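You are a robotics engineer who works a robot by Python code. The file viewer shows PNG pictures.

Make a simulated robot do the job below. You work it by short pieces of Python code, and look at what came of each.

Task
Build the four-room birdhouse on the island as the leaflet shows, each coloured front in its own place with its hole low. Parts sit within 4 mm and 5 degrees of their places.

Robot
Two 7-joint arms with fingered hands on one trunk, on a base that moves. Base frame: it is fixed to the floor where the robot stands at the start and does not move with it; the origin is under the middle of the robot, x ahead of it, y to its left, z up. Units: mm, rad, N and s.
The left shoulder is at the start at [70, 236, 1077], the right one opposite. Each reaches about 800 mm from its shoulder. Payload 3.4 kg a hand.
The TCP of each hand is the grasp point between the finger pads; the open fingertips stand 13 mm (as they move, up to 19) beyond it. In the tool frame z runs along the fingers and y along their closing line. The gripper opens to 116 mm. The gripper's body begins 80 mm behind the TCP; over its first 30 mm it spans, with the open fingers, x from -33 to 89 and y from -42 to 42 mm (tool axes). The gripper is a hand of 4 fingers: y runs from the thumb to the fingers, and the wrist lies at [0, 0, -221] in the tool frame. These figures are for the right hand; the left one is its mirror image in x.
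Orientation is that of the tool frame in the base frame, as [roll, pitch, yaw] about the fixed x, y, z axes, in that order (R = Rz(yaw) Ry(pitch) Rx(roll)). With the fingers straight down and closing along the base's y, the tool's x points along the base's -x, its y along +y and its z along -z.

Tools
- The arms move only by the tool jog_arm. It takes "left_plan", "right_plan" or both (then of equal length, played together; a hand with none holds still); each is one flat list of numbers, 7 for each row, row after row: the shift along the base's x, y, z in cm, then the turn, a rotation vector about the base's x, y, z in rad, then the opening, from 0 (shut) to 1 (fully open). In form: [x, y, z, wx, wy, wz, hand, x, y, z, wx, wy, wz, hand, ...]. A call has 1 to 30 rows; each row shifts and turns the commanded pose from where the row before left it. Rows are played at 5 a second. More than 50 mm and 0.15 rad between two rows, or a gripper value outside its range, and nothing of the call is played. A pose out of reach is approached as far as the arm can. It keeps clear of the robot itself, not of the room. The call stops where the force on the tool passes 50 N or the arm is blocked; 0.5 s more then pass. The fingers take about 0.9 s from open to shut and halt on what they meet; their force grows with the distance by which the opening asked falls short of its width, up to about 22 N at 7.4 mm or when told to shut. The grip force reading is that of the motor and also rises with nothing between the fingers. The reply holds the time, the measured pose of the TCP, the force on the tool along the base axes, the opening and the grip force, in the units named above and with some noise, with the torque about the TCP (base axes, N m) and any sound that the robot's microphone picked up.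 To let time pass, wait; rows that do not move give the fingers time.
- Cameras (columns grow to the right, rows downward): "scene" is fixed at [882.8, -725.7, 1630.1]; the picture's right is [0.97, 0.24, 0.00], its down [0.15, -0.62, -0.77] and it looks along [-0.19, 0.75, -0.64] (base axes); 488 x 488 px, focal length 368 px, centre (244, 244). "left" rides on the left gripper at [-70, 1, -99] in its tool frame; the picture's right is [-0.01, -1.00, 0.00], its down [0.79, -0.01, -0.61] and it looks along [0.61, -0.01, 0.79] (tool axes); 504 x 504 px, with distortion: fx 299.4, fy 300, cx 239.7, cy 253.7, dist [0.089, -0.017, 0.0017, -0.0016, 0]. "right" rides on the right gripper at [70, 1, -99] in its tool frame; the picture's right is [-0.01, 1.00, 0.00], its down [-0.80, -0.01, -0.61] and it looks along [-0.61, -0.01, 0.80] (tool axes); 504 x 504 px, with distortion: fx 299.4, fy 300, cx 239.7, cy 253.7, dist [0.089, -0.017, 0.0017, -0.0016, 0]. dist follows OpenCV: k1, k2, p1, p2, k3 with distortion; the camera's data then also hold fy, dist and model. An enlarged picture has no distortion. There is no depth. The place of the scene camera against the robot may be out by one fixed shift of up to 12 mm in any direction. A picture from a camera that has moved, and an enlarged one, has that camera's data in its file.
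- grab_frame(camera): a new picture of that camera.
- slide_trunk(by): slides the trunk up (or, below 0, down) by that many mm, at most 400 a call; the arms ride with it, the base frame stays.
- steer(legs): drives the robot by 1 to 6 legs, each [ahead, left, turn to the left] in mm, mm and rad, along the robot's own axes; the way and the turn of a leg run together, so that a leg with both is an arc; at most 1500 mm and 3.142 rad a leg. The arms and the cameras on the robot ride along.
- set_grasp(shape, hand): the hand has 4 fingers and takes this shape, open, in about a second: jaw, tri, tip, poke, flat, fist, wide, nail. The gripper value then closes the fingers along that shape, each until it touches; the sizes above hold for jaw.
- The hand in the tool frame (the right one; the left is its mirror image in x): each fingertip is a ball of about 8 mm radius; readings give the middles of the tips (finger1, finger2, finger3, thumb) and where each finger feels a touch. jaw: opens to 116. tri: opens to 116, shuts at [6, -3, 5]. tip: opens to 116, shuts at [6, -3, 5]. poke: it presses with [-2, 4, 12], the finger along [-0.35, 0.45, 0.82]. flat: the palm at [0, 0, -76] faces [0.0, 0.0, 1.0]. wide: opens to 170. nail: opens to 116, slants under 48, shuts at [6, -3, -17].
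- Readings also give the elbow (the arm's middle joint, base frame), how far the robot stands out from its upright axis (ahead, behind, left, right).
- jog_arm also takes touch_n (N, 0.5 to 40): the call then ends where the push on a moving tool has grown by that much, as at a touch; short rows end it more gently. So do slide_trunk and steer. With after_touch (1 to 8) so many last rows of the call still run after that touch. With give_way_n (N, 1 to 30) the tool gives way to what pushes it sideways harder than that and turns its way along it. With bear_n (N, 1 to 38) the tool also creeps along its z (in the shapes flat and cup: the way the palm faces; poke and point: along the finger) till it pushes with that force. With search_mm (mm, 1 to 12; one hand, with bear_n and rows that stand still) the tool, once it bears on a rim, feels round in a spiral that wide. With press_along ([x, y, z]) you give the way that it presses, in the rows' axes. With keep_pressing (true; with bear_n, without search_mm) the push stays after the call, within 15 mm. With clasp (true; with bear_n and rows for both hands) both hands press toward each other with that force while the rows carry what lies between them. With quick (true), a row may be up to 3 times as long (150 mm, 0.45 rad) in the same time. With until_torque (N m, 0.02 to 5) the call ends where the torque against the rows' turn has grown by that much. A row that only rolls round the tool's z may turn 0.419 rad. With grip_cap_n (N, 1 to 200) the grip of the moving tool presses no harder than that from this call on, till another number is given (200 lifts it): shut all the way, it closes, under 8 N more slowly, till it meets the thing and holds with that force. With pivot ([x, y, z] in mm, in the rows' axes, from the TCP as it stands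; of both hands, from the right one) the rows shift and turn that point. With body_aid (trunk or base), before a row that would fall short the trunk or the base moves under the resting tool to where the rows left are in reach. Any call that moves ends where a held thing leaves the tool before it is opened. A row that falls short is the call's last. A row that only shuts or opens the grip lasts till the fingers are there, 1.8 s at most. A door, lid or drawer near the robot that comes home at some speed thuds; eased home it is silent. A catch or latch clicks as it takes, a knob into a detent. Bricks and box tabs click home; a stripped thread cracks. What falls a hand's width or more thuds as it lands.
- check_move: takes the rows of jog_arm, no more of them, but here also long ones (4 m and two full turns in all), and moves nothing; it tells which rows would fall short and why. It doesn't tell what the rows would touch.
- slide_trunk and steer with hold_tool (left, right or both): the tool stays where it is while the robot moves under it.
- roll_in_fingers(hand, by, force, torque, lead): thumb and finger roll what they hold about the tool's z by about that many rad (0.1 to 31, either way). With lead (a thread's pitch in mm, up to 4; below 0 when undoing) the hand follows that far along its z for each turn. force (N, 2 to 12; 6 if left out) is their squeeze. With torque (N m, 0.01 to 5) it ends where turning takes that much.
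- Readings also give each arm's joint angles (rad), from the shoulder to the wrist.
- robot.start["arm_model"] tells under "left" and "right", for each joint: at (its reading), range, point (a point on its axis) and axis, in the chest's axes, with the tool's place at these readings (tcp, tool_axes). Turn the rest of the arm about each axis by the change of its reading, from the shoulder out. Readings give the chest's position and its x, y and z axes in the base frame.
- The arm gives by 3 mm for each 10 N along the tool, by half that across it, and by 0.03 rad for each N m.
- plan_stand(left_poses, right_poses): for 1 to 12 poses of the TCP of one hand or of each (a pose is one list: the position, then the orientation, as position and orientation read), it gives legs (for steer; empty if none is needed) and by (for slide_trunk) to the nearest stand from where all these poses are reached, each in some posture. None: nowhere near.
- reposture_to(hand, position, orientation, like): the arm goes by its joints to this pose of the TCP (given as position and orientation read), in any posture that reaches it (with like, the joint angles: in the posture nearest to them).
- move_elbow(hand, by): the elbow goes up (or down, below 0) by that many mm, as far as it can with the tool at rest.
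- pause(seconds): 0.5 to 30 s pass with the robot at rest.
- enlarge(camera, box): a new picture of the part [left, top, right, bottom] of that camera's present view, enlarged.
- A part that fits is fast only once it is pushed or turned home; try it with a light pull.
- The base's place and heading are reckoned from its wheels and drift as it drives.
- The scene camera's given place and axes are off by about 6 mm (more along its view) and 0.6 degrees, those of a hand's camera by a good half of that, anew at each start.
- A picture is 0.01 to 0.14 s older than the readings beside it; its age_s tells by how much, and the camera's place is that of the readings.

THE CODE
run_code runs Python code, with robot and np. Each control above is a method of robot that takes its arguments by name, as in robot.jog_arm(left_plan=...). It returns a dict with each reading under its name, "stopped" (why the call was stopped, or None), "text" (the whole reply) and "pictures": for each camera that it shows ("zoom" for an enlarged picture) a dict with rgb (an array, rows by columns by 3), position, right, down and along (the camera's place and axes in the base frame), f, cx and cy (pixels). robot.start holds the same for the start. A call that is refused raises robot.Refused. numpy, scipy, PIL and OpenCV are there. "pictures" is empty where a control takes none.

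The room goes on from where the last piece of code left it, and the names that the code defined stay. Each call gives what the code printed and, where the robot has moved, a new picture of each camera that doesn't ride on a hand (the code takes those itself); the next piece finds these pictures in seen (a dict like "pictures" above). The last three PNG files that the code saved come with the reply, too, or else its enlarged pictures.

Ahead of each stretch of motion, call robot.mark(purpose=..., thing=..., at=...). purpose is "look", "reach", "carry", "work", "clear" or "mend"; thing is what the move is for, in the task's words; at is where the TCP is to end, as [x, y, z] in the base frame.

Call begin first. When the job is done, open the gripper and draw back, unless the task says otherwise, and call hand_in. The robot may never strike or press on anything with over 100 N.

Request:
begin()

```text
The code runs in /workdir/runs/start0.
clock: 0.0
left_position: [392.7, 316.5, 1221.1]
left_orientation: [-3.141, -0.001, -3.141]
left_force: [0.8, 0.5, -0.6]
left_wrist_torque: [0.0, -0.01, 0.04]
left_gripper_width: 116.0
left_grip_force: 0.0
left_shape: jaw
left_fingertips: [[-19.0, 65.4, 5.0], [18.9, 66.2, 5.7], [18.9, -66.8, 4.6], [-19.3, -66.4, 6.0]]
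left_joint angles: [-0.154, 2.515, 0.599, 1.314, 2.478, -1.979, 1.895]
left_elbow: [127.9, 383.8, 1302.1]
right_position: [275.6, -70.5, 1270.7]
right_orientation: [3.142, -0.001, -3.141]
right_force: [-0.2, 0.4, 0.3]
right_wrist_torque: [-0.03, 0.01, -0.01]
right_gripper_width: 115.9
right_grip_force: 0.0
right_shape: jaw
right_fingertips: [[19.2, 66.2, 5.0], [-18.7, 66.4, 4.6], [-18.7, -66.0, 5.3], [19.3, -65.5, 5.5]]
right_joint angles: [2.946, 0.307, -1.957, 1.321, 2.812, -2.011, -0.529]
right_elbow: [134.9, -293.6, 1338.0]
trunk travel left (down, up): [-584.0, 356.0]
robot x, y, heading: [-0.1, -3.2, -0.002]
stands out: [487.0, 263.0, 458.0, 367.0]
chest position: [1.4, 0.8, 1077.0]
chest axes: [[1.0, 0.0, -0.0016], [0.0, 1.0, -0.0007], [0.0016, 0.0007, 1.0]]
at 0 s; pictures: scene
```

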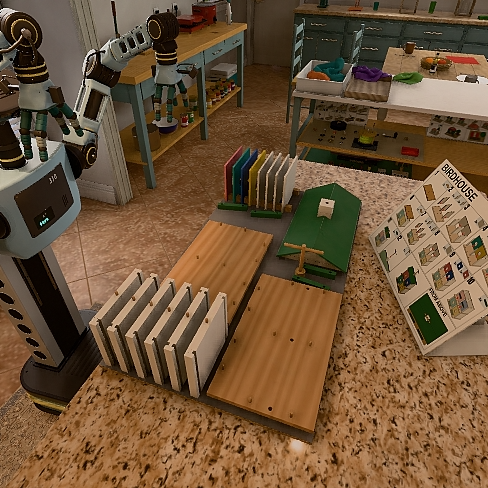

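```python
from PIL import Image
import json
def save(p,name):
    Image.fromarray(np.asarray(p['rgb']).astype(np.uint8)).save(name)
print(robot.start.keys())
print(robot.start['arm_model'])
r=robot.enlarge(camera='scene',box=[360,150,488,360]); z=r['pictures']['zoom']; print({k:v for k,v in z.items() if k!='rgb'}, z['rgb'].shape); save(z,'leaf.png')
r=robot.grab_frame(camera='left'); print(r['pictures'].keys()); L0=r['pictures']['left']; save(L0,'l.png'); print({k:v for k,v in L0.items() if k!='rgb'})
r=robot.grab_frame(camera='right'); R0=r['pictures']['right']; save(R0,'r.png');print({k:v for k,v in R0.items() if k!='rgb'})
```

```text
dict_keys(['stopped', 'text', 'clock', 'left_position', 'left_orientation', 'left_force', 'left_wrist_torque', 'left_gripper_width', 'left_grip_force', 'left_shape', 'left_fingertips', 'left_joint angles', 'left_elbow', 'right_position', 'right_orientation', 'right_force', 'right_wrist_torque', 'right_gripper_width', 'right_grip_force', 'right_shape', 'right_fingertips', 'right_joint angles', 'right_elbow', 'trunk travel left (down, up)', 'robot x, y, heading', 'stands out', 'chest position', 'chest axes', 'pictures', 'arm_model'])
{'left': {'at': [-0.15289, 2.5145, 0.59847, 1.31371, 2.47767, -1.9792, 1.89525], 'range': [[-1.15192, 2.96706], [-0.40143, 2.56563], [-2.56563, 2.56563], [0.03491, 2.51327], [-2.86234, 2.86234], [-2.00713, 2.00713], [-3.00197, 3.00197]], 'point': [[68.3, 168.4, 0.3], [68.3, 235.3, 0.4], [78.3, 283.4, 66.1], [126.5, 382.6, 225.2], [207.9, 373.8, 284.7], [387.3, 313.4, 367.0], [387.5, 313.5, 312.0]], 'axis': [[0.0, -1.0, -0.0007], [0.9886, 0.0001, -0.1507], [-0.122, -0.5863, -0.8009], [0.4839, 0.6694, -0.5637], [-0.8691, 0.2923, -0.399], [-0.3181, -0.9481, -0.0017], [-0.0025, -0.0009, 1.0]], 'slides': [False, False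, False, False, False, False, False], 'tcp': [387.9, 313.6, 145.6], 'tool_axes': [[-1.0, -0.0008, -0.0025], [-0.0008, 1.0, 0.0009], [0.0025, 0.0009, -1.0]]}, 'right': {'at': [2.94542, 0.30683, -1.95704, 1.32052, 2.81225, -2.0101, -0.52918], 'range': [[-1.15192, 2.96706], [-0.40143, 2.56563], [-2.56563, 2.56563], [0.03491, 2.51327], [-2.86234, 2.86234], [-2.00713, 2.00713], [-3.00197, 3.00197]], 'point': [[68.3, -170.0, 0.1], [68.3, -236.9, 0.0], [83.4, -261.7, 76.7], [130.8, -294.4, 261.6], [177.2, -233.3, 327.6], [271.4, -72.2, 415.9], [271.5, -72.1, 360.9]], 'axis': [[0.0, -1.0, -0.0007], [0.9811, 0.0001, -0.1934], [0.1843, -0.3027, 0.9351], [-0.8868, 0.3589, 0.291], [0.4562, 0.7804, 0.4276], [0.863, -0.5052, 0.0014], [0.0025, 0.0014, -1.0]], 'slides': [False, False, False, False, False, False, False], 'tcp': [271.9, -71.9, 194.5], 'tool_axes': [[-1.0, 0.0004, -0.0025], [0.0004, 1.0, 0.0014], [0.0025, 0.0014, -1.0]]}}
{'position': array([ 882.8, -725.7, 1630.1]), 'right': array([0.9707, 0.2404, 0.    ]), 'down': array([ 0.153 , -0.6178, -0.7713]), 'along': array([-0.1854,  0.7487, -0.6365]), 'f': 854.1, 'cx': -79.0, 'cy': 218.4, 'age_s': 0.022} (488, 488, 3)
dict_keys(['left'])
{'position': array([ 462.4,  314.8, 1318. ]), 'right': array([ 9.6e-03, -1.0e+00, -6.0e-04]), 'down': array([-0.794 , -0.008 ,  0.6079]), 'along': array([-0.6079, -0.0052, -0.794 ]), 'f': 299.4, 'cx': 239.7, 'cy': 253.7, 'fy': 300.0, 'dist': array([ 0.089 , -0.017 ,  0.0017, -0.0016,  0.    ]), 'model': 'radial', 'age_s': 0.026}
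{'position': array([ 206.2,  -69.9, 1370.8]), 'right': array([ 9.9e-03,  1.0e+00, -2.0e-04]), 'down': array([ 0.796 , -0.0078,  0.6053]), 'along': array([ 0.6052, -0.0062, -0.796 ]), 'f': 299.4, 'cx': 239.7, 'cy': 253.7, 'fy': 300.0, 'dist': array([ 0.089 , -0.017 ,  0.0017, -0.0016,  0.    ]), 'model': 'radial', 'age_s': 0.014}
at 0 s; pictures: leaf.png, l.png, r.png
```

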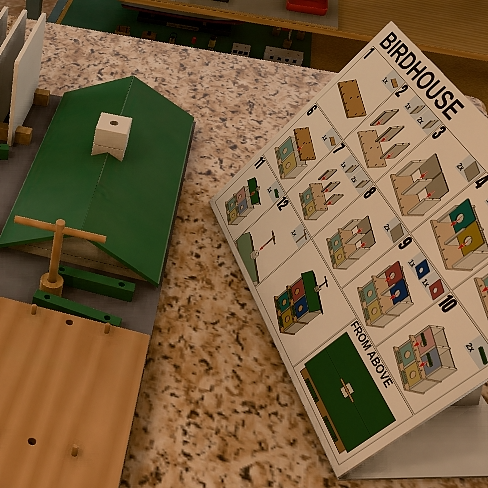

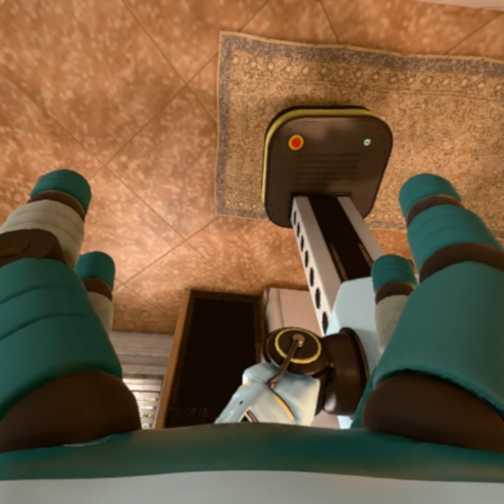

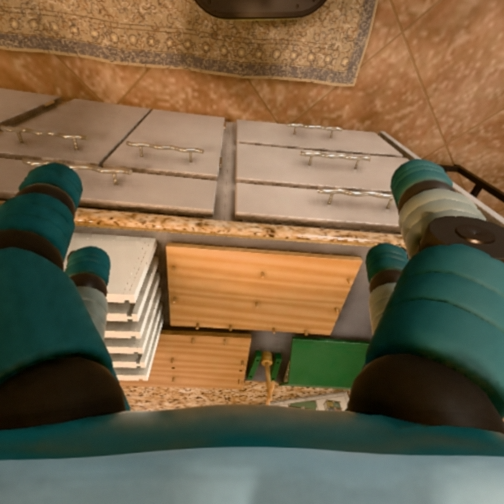

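```python
def zoom(cam,box,name=None):
    r=robot.enlarge(camera=cam,box=box); z=r['pictures']['zoom']
    if name: save(z,name)
    return z
import cv2
# mosaic at 6x of the scene
def mosaic(cam,x0,y0,nx,ny,s=80):
    tiles=[]
    Z=[]
    for j in range(ny):
        row=[]
        for i in range(nx):
            z=zoom(cam,[x0+i*s,y0+j*s,x0+(i+1)*s,y0+(j+1)*s]); row.append(z['rgb']); Z.append(z)
        tiles.append(np.hstack(row))
    return np.vstack(tiles),Z
M,Z=mosaic('scene',328,140,2,3)
print(M.shape,[ (z['f'],z['cx'],z['cy']) for z in Z])
Image.fromarray(M).save('m.png')
LEAFM=M
```

```text
(1464, 976, 3) [(2242.0, -512.4, 634.4), (2242.0, -1000.4, 634.4), (2242.0, -512.4, 146.4), (2242.0, -1000.4, 146.4), (2242.0, -512.4, -341.6), (2242.0, -1000.4, -341.6)]
at 0 s; pictures: m.png
```

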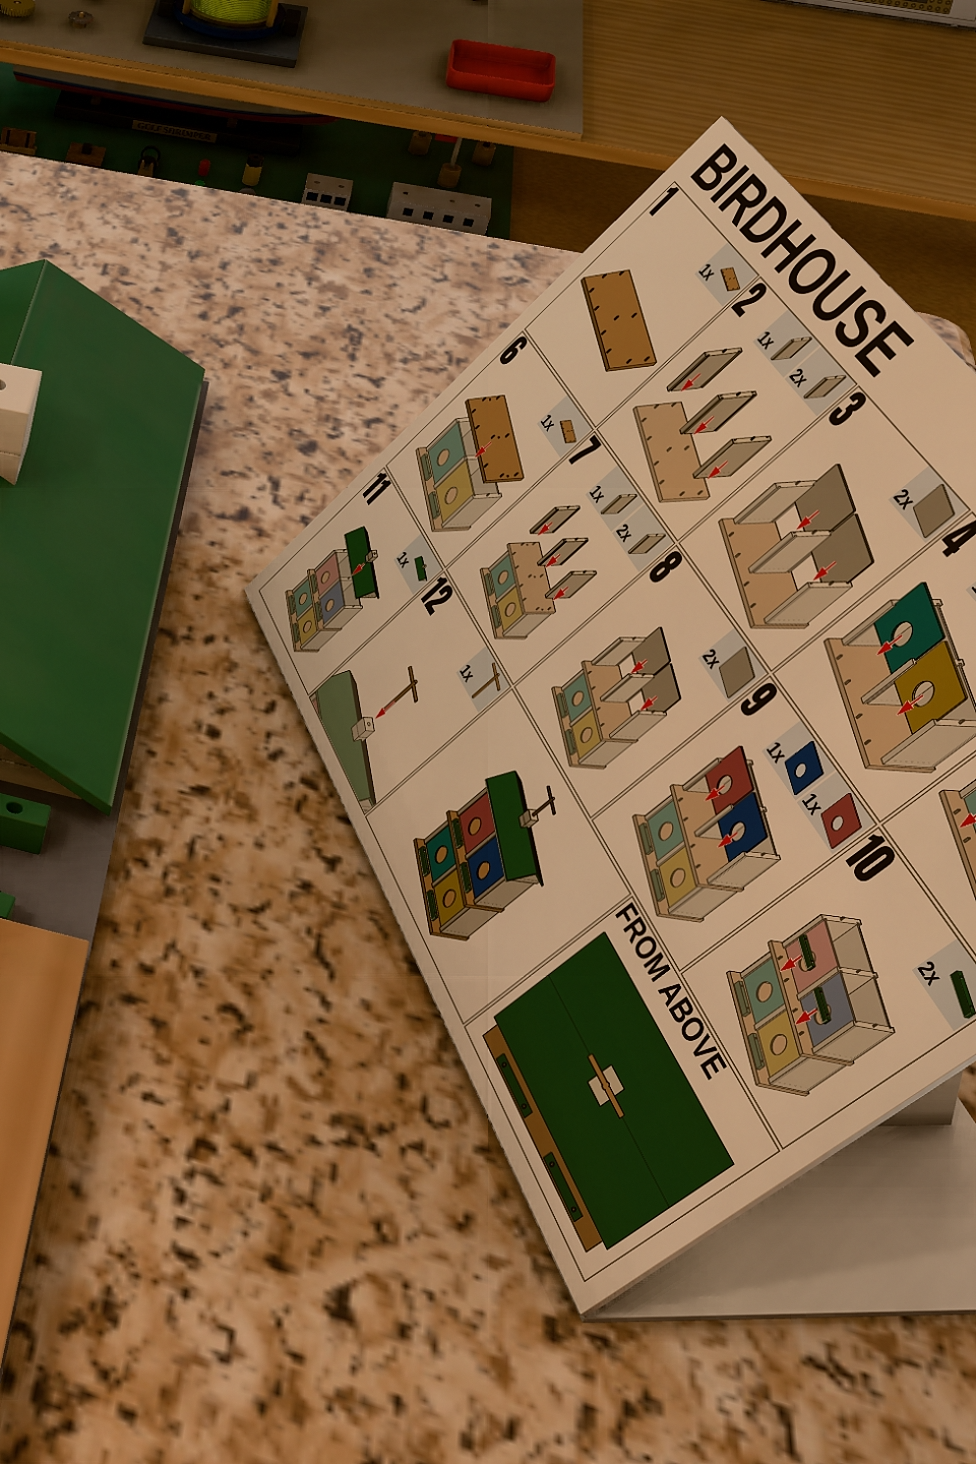

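```python
S=robot.start['pictures']['scene']
def ray(p,u,v):
    x=(u-p['cx'])/p['f']; y=(v-p['cy'])/p.get('fy',p['f'])
    if p.get('dist') is not None and np.any(np.array(p['dist'])!=0):
        K=np.array([[p['f'],0,p['cx']],[0,p.get('fy',p['f']),p['cy']],[0,0,1.]])
        q=cv2.undistortPoints(np.array([[[u,v]]],float),K,np.array(p['dist'],float))[0,0]; x,y=q
    d=x*np.array(p['right'])+y*np.array(p['down'])+np.array(p['along'])
    return d/np.linalg.norm(d)
def atz(p,u,v,z):
    d=ray(p,u,v); o=np.array(p['position']); return o+d*(z-o[2])/d[2]
def proj(p,P):
    P=np.atleast_2d(np.array(P,float)); d=P-np.array(p['position'])
    Rm=np.array([p['right'],p['down'],p['along']]); c=d@np.linalg.inv(Rm)
    x=c[:,0]/c[:,2]; y=c[:,1]/c[:,2]
    if p.get('dist') is not None:
        k1,k2,p1,p2,k3=p['dist']; r2=x*x+y*y; s=1+k1*r2+k2*r2*r2+k3*r2**3
        x,y=x*s+2*p1*x*y+p2*(r2+2*x*x), y*s+p1*(r2+2*y*y)+2*p2*x*y
    return np.stack([p['cx']+p['f']*x,p['cy']+p.get('fy',p['f'])*y],1)
def mosaic(cam,x0,y0,nx,ny,s=80):
    tiles=[];Z=[]
    for j in range(ny):
        row=[]
        for i in range(nx):
            z=zoom(cam,[x0+i*s,y0+j*s,x0+(i+1)*s,y0+(j+1)*s]); row.append(z['rgb']); Z.append(z)
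        tiles.append(np.hstack(row))
    p=dict(Z[0]); p['rgb']=np.vstack(tiles); return p
LP=dict(Z[0]); LP['rgb']=M
# leaflet plane from vanishing directions
def line(a,b): return np.cross(ray(LP,*a),ray(LP,*b))
dv=np.cross(line((722,117),(245,592)),line((975,1060),(583,1314))); dv/=np.linalg.norm(dv)
dh=np.cross(line((722,117),(975,375)),line((245,592),(583,1314))); dh/=np.linalg.norm(dh)
print(dv,dh,dv@dh)
if dv[2]>0: dv=-dv
if dh[1]>0: dh=-dh
n=np.cross(dv,dh)
o=np.array(LP['position']); P0=atz(LP,245,592,850)
def onpl(u,v):
    d=ray(LP,u,v); return o+d*((P0-o)@n)/(d@n)
TL=onpl(722,117); BR=onpl(583,1314); print(TL,P0,BR)
W=np.linalg.norm(BR-P0);H=np.linalg.norm(TL-P0)
src=proj(LP,[TL,TL+(BR-P0),BR,P0]).astype(np.float32)
k=4.2
dst=np.array([[0,0],[W*k,0],[W*k,H*k],[0,H*k]],np.float32)
img=cv2.warpPerspective(M,cv2.getPerspectiveTransform(src,dst),(int(W*k),int(H*k)),flags=cv2.INTER_CUBIC)
img=np.clip(img.astype(float)*np.array([1.35,1.6,2.0]),0,255).astype(np.uint8)
print(img.shape)
Image.fromarray(img).save('leafrect.png')
```

```text
[-0.47740825 -0.10744108 -0.87208817] [-0.2746301   0.96151322  0.00840499] 0.02047476594142033
[1217.35054602  365.83409551 1141.18349495] [1057.94762419  329.96034941  850.        ] [1184.79444034 -114.14570872  846.11788493]
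(1402, 1939, 3)
at 0 s; pictures: leafrect.png
```

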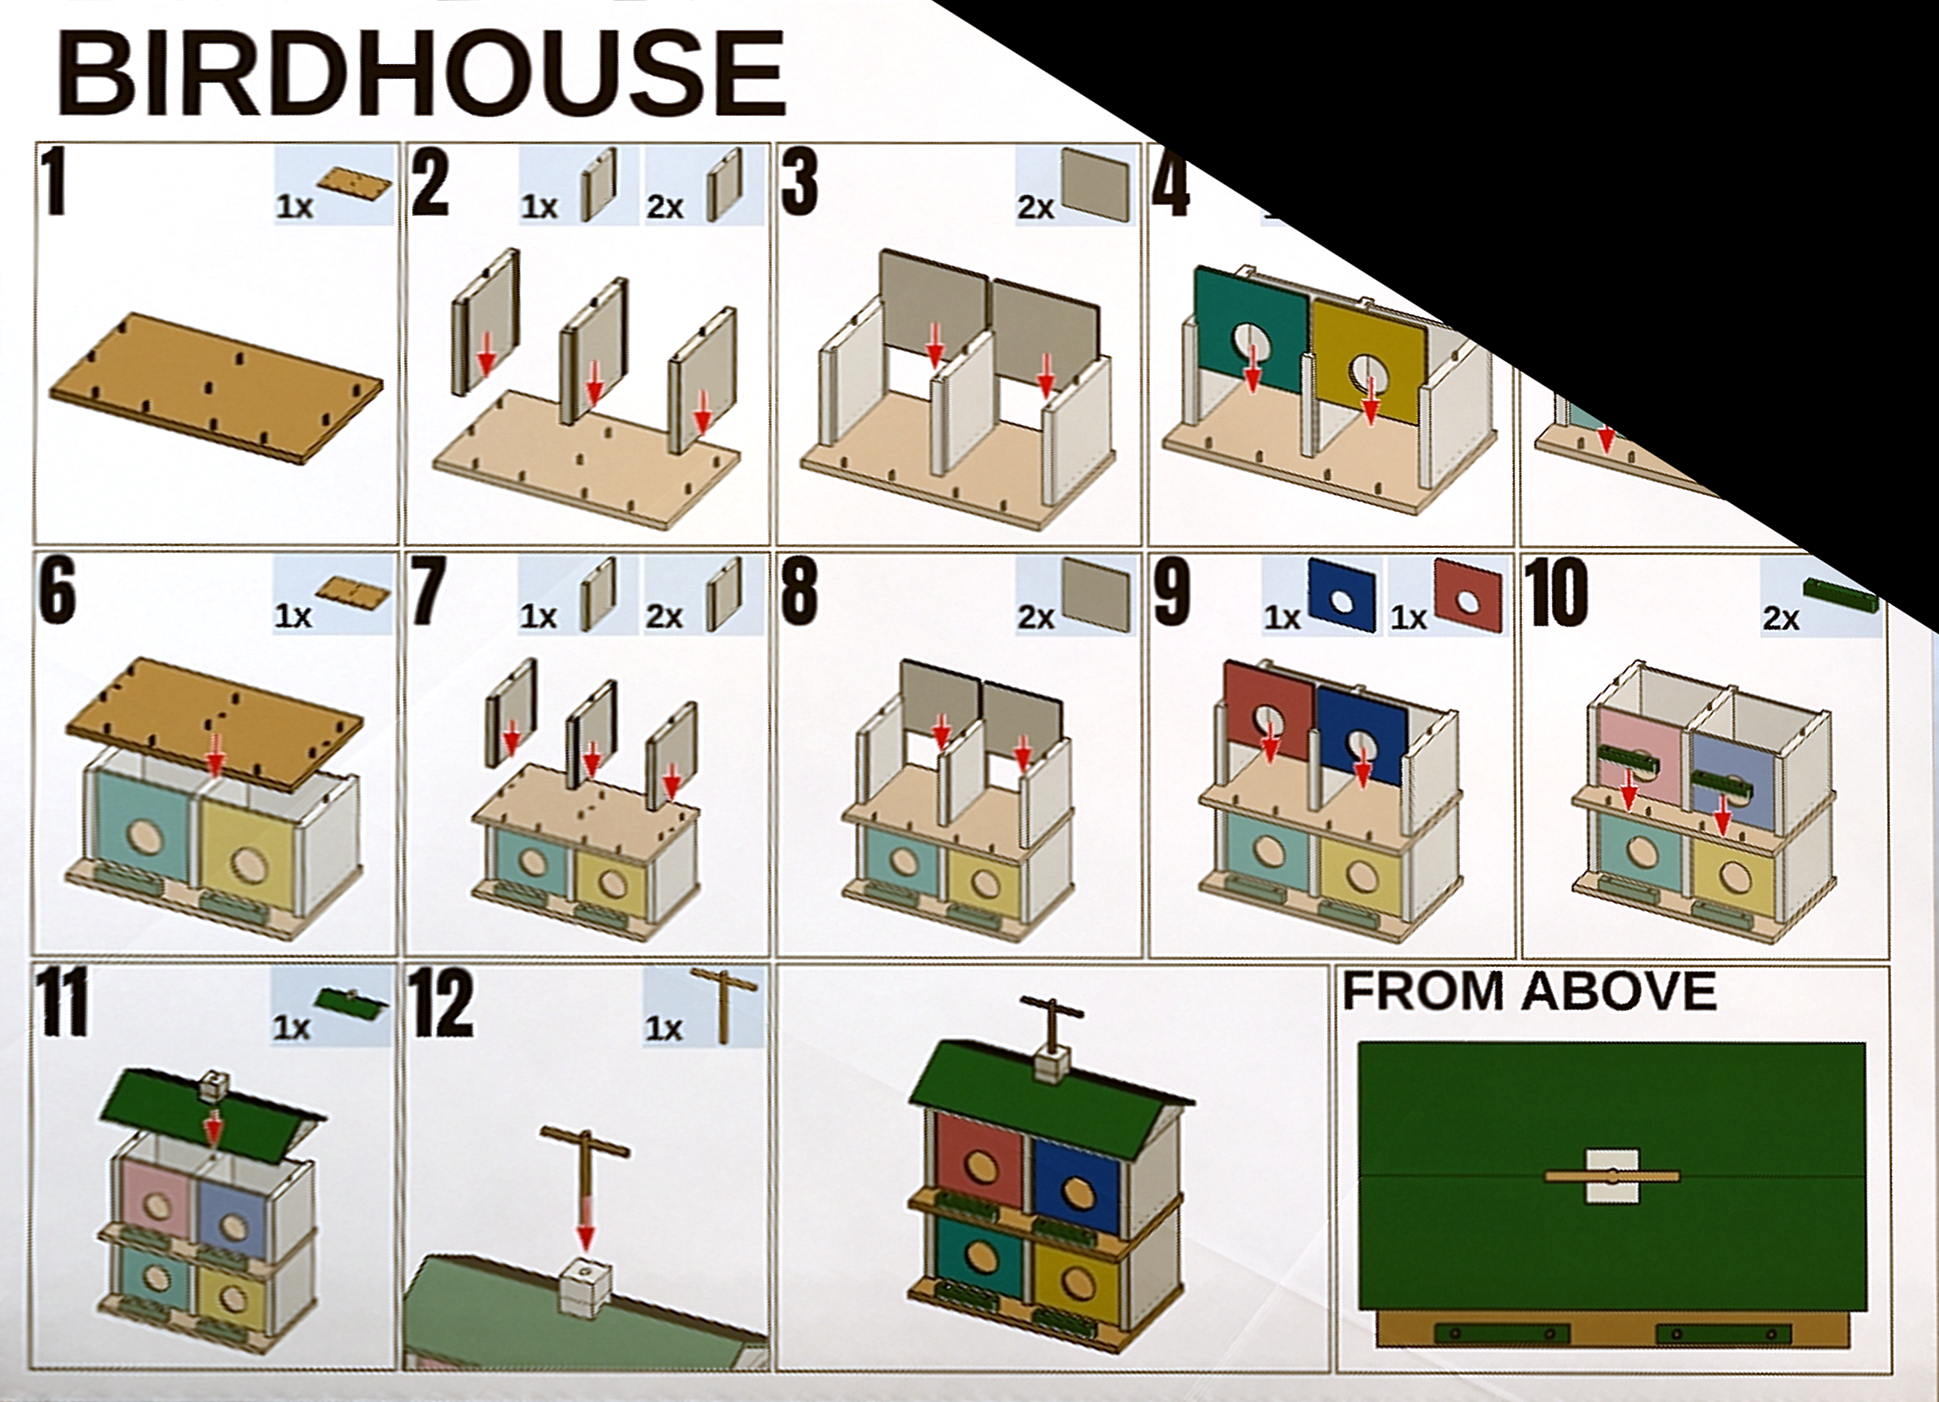

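```python
A=mosaic('scene',200,130,2,2); 
B=mosaic('scene',75,255,2,2)
C=mosaic('scene',195,265,2,2,85)
def bright(im,g=(1.3,1.5,1.8)): return np.clip(im.astype(float)*np.array(g),0,255).astype(np.uint8)
Image.fromarray(bright(A['rgb'])).save('a.png');Image.fromarray(bright(B['rgb'])).save('b.png');Image.fromarray(bright(C['rgb'])).save('c.png')
```

```text
at 0 s; pictures: a.png, b.png, c.png
```

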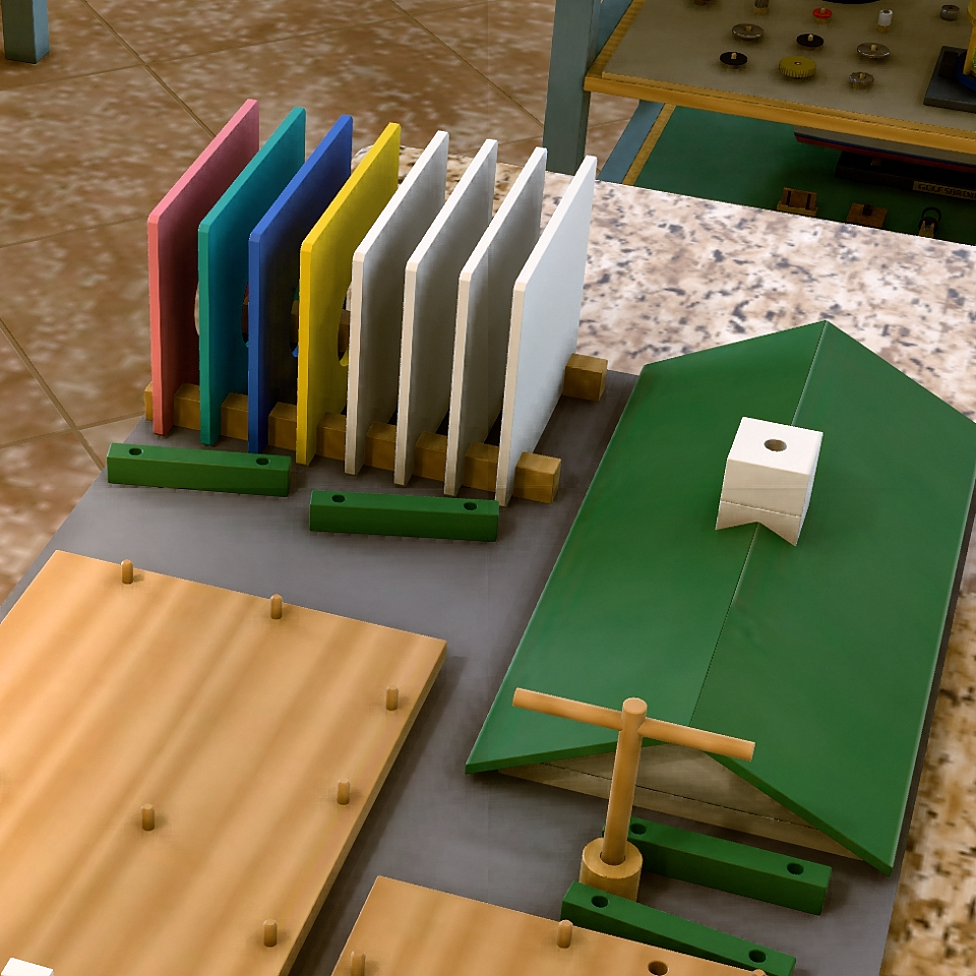

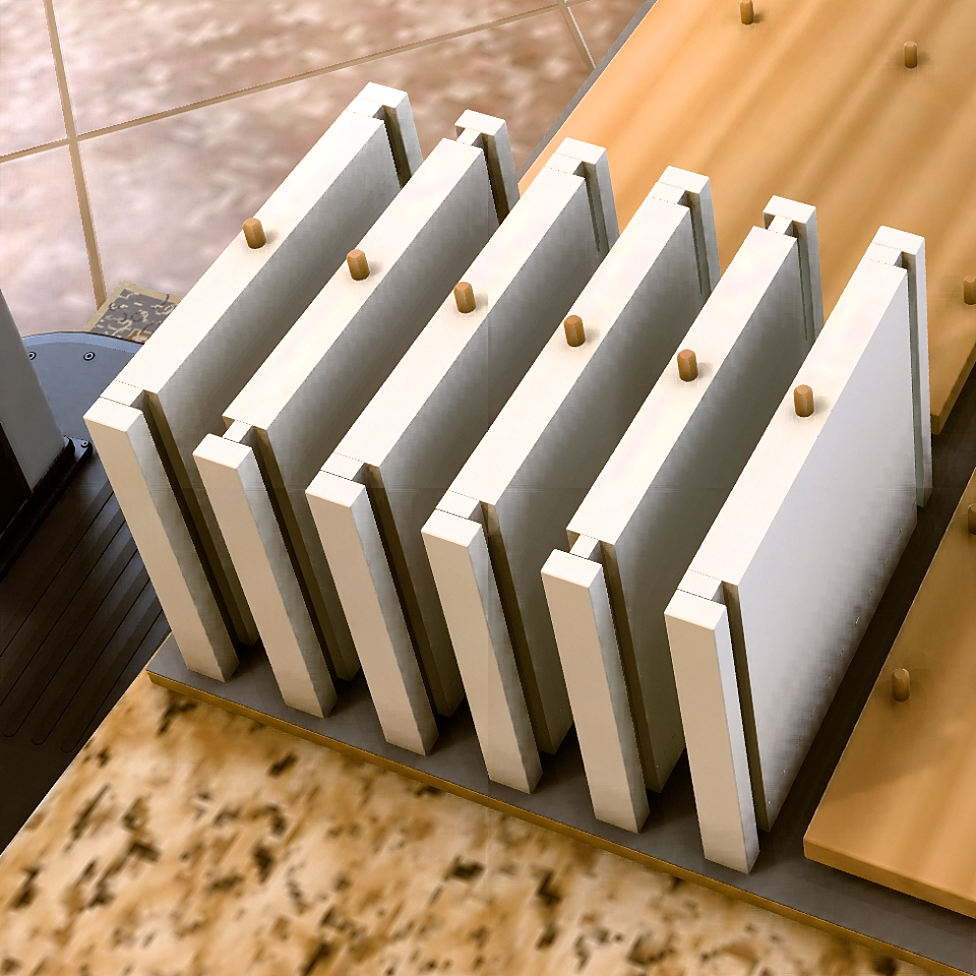

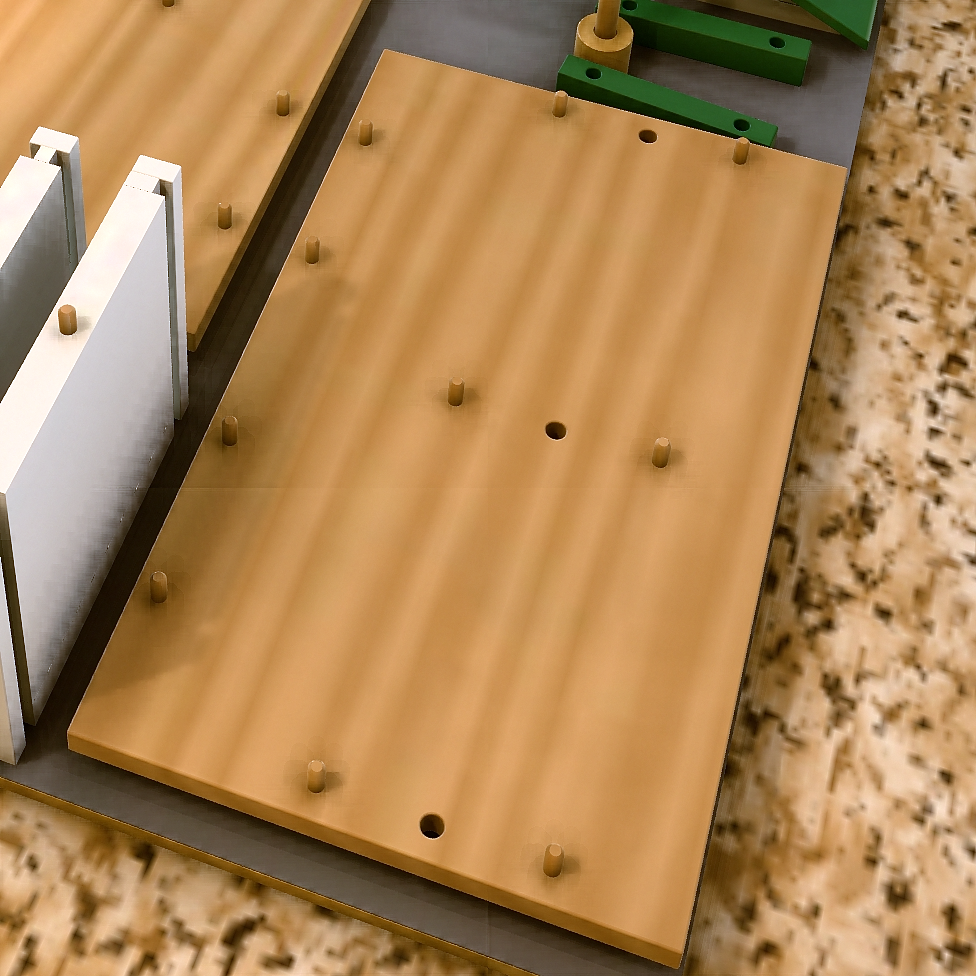

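```python
D=mosaic('scene',140,200,2,2,75)
E=mosaic('right',90,220,3,2,95)
print(E['rgb'].shape, {k:v for k,v in E.items() if k!='rgb'})
Image.fromarray(bright(D['rgb'])).save('a.png');Image.fromarray(E['rgb']).save('b.png')
```

```text
(1008, 1512, 3) {'position': array([ 206.2,  -69.9, 1370.8]), 'right': array([ 9.9e-03,  1.0e+00, -2.0e-04]), 'down': array([ 0.796 , -0.0078,  0.6053]), 'along': array([ 0.6052, -0.0062, -0.796 ]), 'f': 1602.1, 'cx': 788.6, 'cy': 179.4, 'age_s': 0.014}
at 0 s; pictures: a.png, b.png
```

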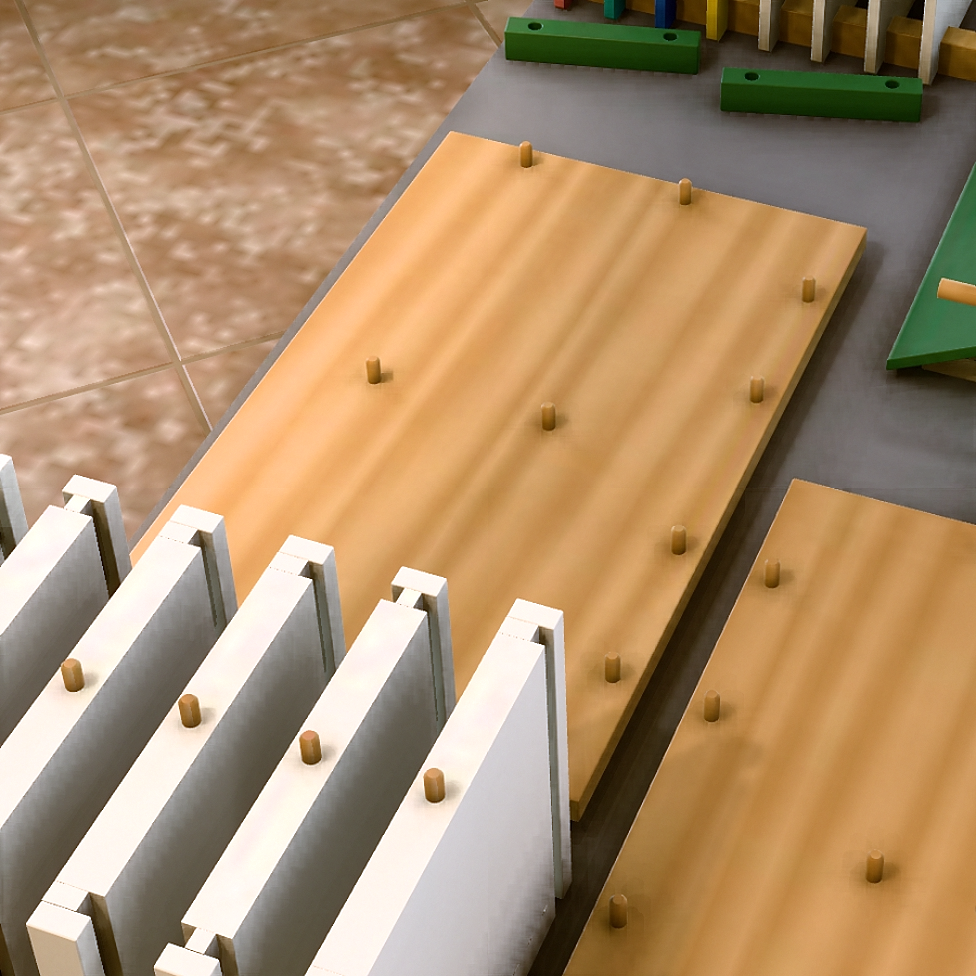

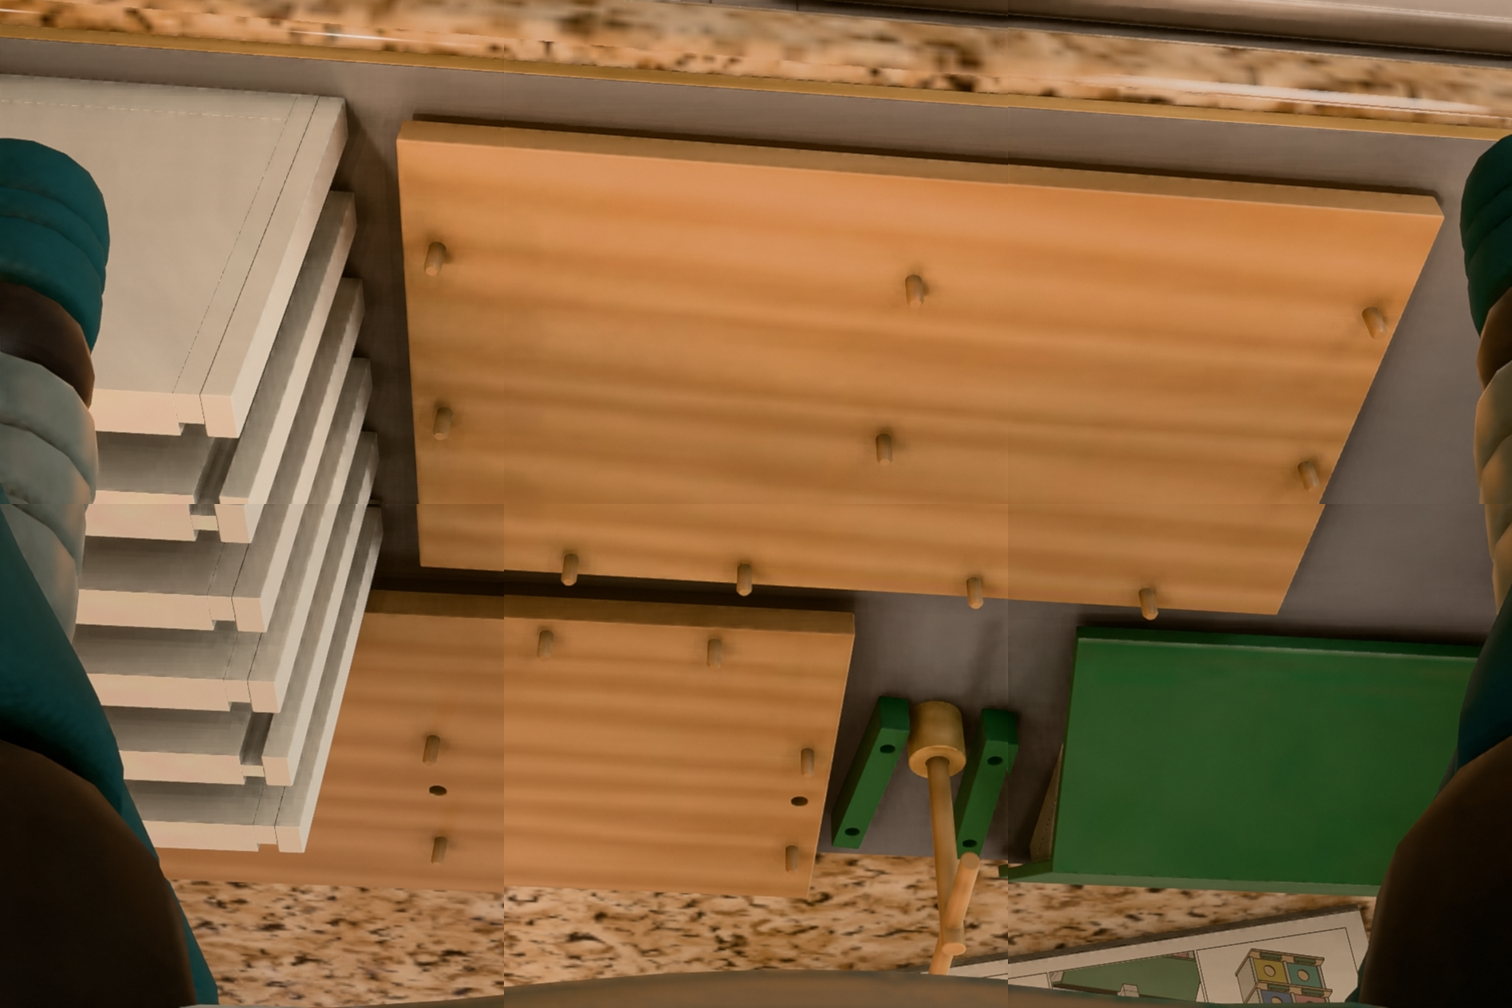

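```python
def big(cam,box,scale=5.5):
    """seamless pinhole mosaic of box"""
    x0,y0,x1,y1=box; N=488 if cam=='scene' else 504
    s=N/scale
    nx=max(1,int(np.ceil((x1-x0)/(s*0.92)))); ny=max(1,int(np.ceil((y1-y0)/(s*0.92))))
    Z=[]
    for j in range(ny):
        for i in range(nx):
            cx=x0+(i+.5)*(x1-x0)/nx; cy=y0+(j+.5)*(y1-y0)/ny
            a=min(max(cx-s/2,0),N-s); b=min(max(cy-s/2,0),N-s)
            Z.append(zoom(cam,[int(a),int(b),int(a)+int(s),int(b)+int(s)]))
    f=(368 if cam=='scene' else 299.4)*scale
    lo=np.min([[(-z['cx'])/z['f'],(-z['cy'])/z['f']] for z in Z],0); hi=np.max([[(N-z['cx'])/z['f'],(N-z['cy'])/z['f']] for z in Z],0)
    W,H=((hi-lo)*f).astype(int); cx,cy=-lo*f
    acc=np.zeros((H,W,3));w=np.zeros((H,W))
    yy,xx=np.mgrid[0:N,0:N]; wt=(np.minimum(np.minimum(xx,N-1-xx),np.minimum(yy,N-1-yy)).astype(np.float32)).clip(0,20)+1e-3
    for z in Z:
        k=f/z['f']; Mx=np.array([[k,0,cx-k*z['cx']+0.5*(k-1)],[0,k,cy-k*z['cy']+0.5*(k-1)]])
        ww=cv2.warpAffine(wt,Mx,(W,H)); acc+=cv2.warpAffine(z['rgb'],Mx,(W,H),flags=cv2.INTER_CUBIC,borderMode=cv2.BORDER_REPLICATE)*ww[...,None]; w+=ww
    p={k:Z[0][k] for k in ('position','right','down','along')}
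    p.update(f=f,cx=cx,cy=cy,rgb=(acc/np.maximum(w,1e-6)[...,None]).clip(0,255).astype(np.uint8)); return p
def tri(*obs):
    Am=np.zeros((3,3));b=np.zeros(3);rs=[]
    for p,u,v in obs:
        d=ray(p,u,v);o=np.array(p['position']);Mx=np.eye(3)-np.outer(d,d);Am+=Mx;b+=Mx@o;rs.append((Mx,o))
    X=np.linalg.solve(Am,b); return X,[round(float(np.linalg.norm(Mx@(X-o))),1) for Mx,o in rs]
np.set_printoptions(precision=2,suppress=True,linewidth=150)
E=big('right',[90,220,375,410],5.3); save(E,'b.png'); print(E['rgb'].shape)
```

```text
(1151, 1609, 3)
at 0 s; pictures: b.png
```

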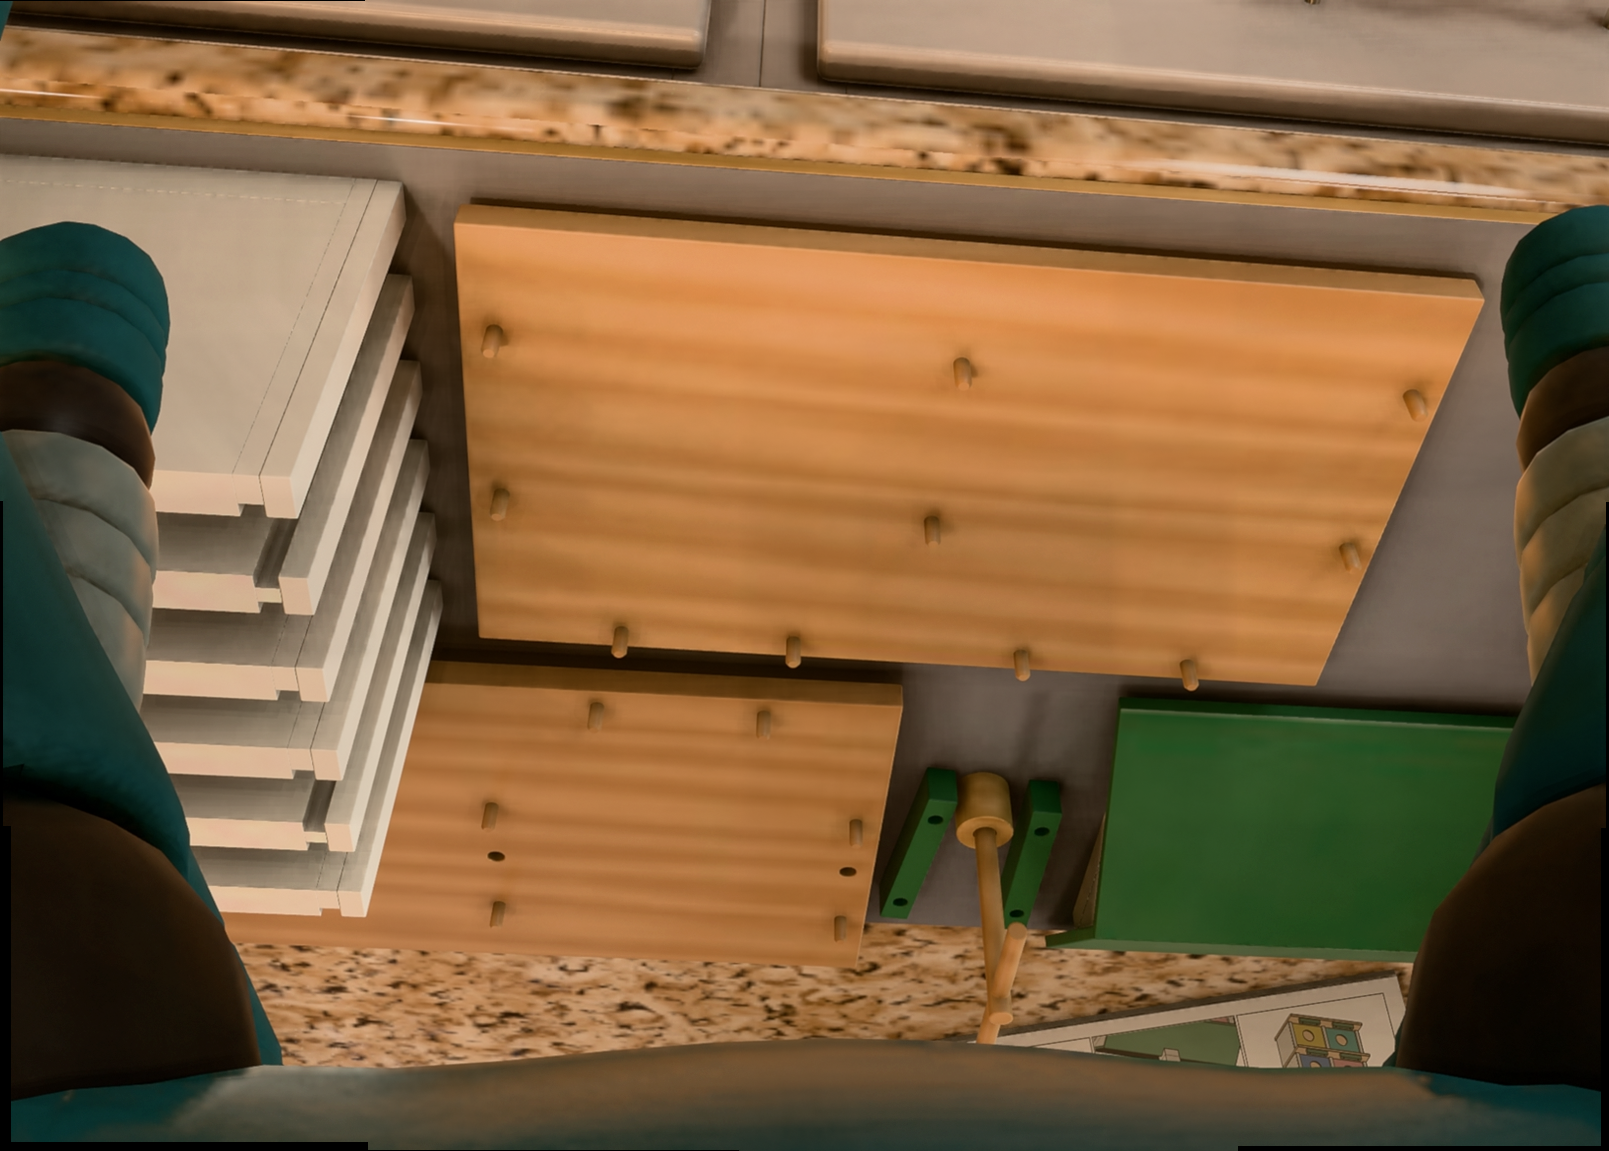

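```python
pairs={
'base back +y':((D,451,131),(E,1484,299)),
'base front +y':((D,866,228),(E,1316,685)),
'base front -y':((D,579,803),(E,479,637)),
'dow +y back':((D,526,145),(E,1418,413)),
'dow +y front':((D,685,182),(E,1353,565)),
'dow m back':((D,373,360),(E,964,383)),
'dow m front':((D,548,406),(E,934,540)),
'p1':((D,809,280),(E,1190,685)),
'p2':((D,757,380),(E,1023,676)),
'p3':((D,679,529),(E,793,662)),
'p4':((D,613,656),(E,619,652)),
'floor c':((D,793,479),(E,903,708)),
'floor c2':((C,847,168),(E,857,967)),
'floor hole +y':((C,648,136),(E,848,871)),
'floor hole m':((C,555,430),(E,496,856)),
'w1':((B,407,92),(E,299,518)),
'w2':((B,505,120),(E,314,615)),
'w3':((B,606,149),(E,327,702)),
'w4':((B,711,177),(E,339,780)),
'w5':((B,815,206),(E,352,852)),
'w6':((B,924,237),(E,366,917)),
'perch hole':((A,600,901),(E,935,819)),
'perch hole':((A,757,956),(E,900,902)),
'perch2 hole':((A,637,829),(E,1042,831)),
'perch2 hole b':((A,794,868),(E,1016,913)),
'T top':((A,634,706),(E,1001,1018)),
'roof c':((A,467,766),(E,1120,709)),
}
for k,v in pairs.items(): print(k,*tri(*v))
```

```text
base back +y [549.8  150.93 950.79] [7.3, 7.3]
base front +y [757.84 128.23 949.33] [5.8, 5.8]
base front -y [ 718.48 -219.23  951.76] [4.7, 4.7]
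dow +y back [592.83 134.46 961.43] [7.4, 7.4]
dow +y front [672.21 126.06 960.55] [7.0, 7.0]
dow m back [574.16 -27.27 963.24] [6.2, 6.2]
dow m front [653.6  -35.84 962.14] [5.9, 5.9]
p1 [742.19  71.17 961.01] [5.8, 5.8]
p2 [734.18   1.81 961.57] [5.2, 5.2]
p3 [723.18 -91.27 962.52] [5.3, 5.3]
p4 [ 715.16 -160.54  963.06] [5.1, 5.1]
floor c [760.01 -46.89 956.85] [4.6, 4.6]
floor c2 [968.17 -67.75 955.03] [3.8, 3.8]
floor hole +y [882.72 -71.05 955.81] [4.6, 4.6]
floor hole m [ 865.19 -233.    957.25] [3.9, 3.9]
w1 [ 522.11 -216.22 1072.78] [4.9, 4.9]
w2 [ 562.24 -220.88 1072.41] [4.9, 4.9]
w3 [ 602.47 -225.66 1072.03] [4.9, 4.9]
w4 [ 642.68 -230.03 1071.81] [5.3, 5.3]
w5 [ 682.09 -234.11 1071.88] [4.8, 4.8]
w6 [ 722.11 -237.77 1071.23] [4.3, 4.3]
perch hole [922.25 -46.25 947.89] [4.3, 4.3]
perch2 hole [864.45  19.18 947.56] [4.8, 4.8]
perch2 hole b [933.85  10.92 947.47] [4.7, 4.7]
T top [ 857.15   -7.78 1039.19] [4.5, 4.5]
roof c [782.75  48.74 941.68] [5.3, 5.3]
at 0 s; pictures: none, as the robot has not moved
```

```python
for nm,(u,v) in {'base front':(260,17),'kick':(230,122),'kick L':(60,98),'kick R':(380,132)}.items():
    print(nm,[atz(R0,u,v,z) for z in (0,100,200)])
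for nm,(u,v) in {'base front':(325,106),'base fl':(272,115),'base left':(263,170),'base right':(393,160),'base back':(310,228)}.items():
    print(nm,[atz(L0,u,v,z) for z in (0,100,200)])
print('edge',[atz(E,u,v,925) for u,v in [(400,120),(1400,195)]])
F=big('scene',[0,0,488,488],3); Image.fromarray(bright(F['rgb'],(1.2,1.35,1.5))).save('a.png')
G=big('right',[0,0,504,260],3); save(G,'b.png')
```

```text
base front [array([209.41,   1.79,   0.  ]), array([209.18,  -3.44, 100.  ]), array([208.94,  -8.67, 200.  ])]
kick [array([ 543.43, -114.54,    0.  ]), array([ 518.83, -111.28,  100.  ]), array([ 494.23, -108.02,  200.  ])]
kick L [array([ 460.81, -788.99,    0.  ]), array([ 442.24, -736.53,  100.  ]), array([ 423.66, -684.07,  200.  ])]
kick R [array([596.67, 530.54,   0.  ]), array([568.18, 486.74, 100.  ]), array([539.7 , 442.94, 200.  ])]
base front [array([192.18, -24.99,   0.  ]), array([212.69,   0.79, 100.  ]), array([233.19,  26.57, 200.  ])]
base fl [array([160.15, 181.85,   0.  ]), array([183.08, 191.93, 100.  ]), array([206.02, 202.02, 200.  ])]
base left [array([-67.23, 204.64,   0.  ]), array([-27.04, 213.  , 100.  ]), array([ 13.14, 221.36, 200.  ])]
base right [array([ -23.13, -361.08,    0.  ]), array([  13.71, -309.8 ,  100.  ]), array([  50.55, -258.52,  200.  ])]
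base back [array([-375.48,  -56.56,    0.  ]), array([-311.91,  -28.39,  100.  ]), array([-248.33,   -0.21,  200.  ])]
edge [array([ 484.53, -218.89,  925.  ]), array([517.97, 117.58, 925.  ])]
at 0 s; pictures: a.png, b.png
```

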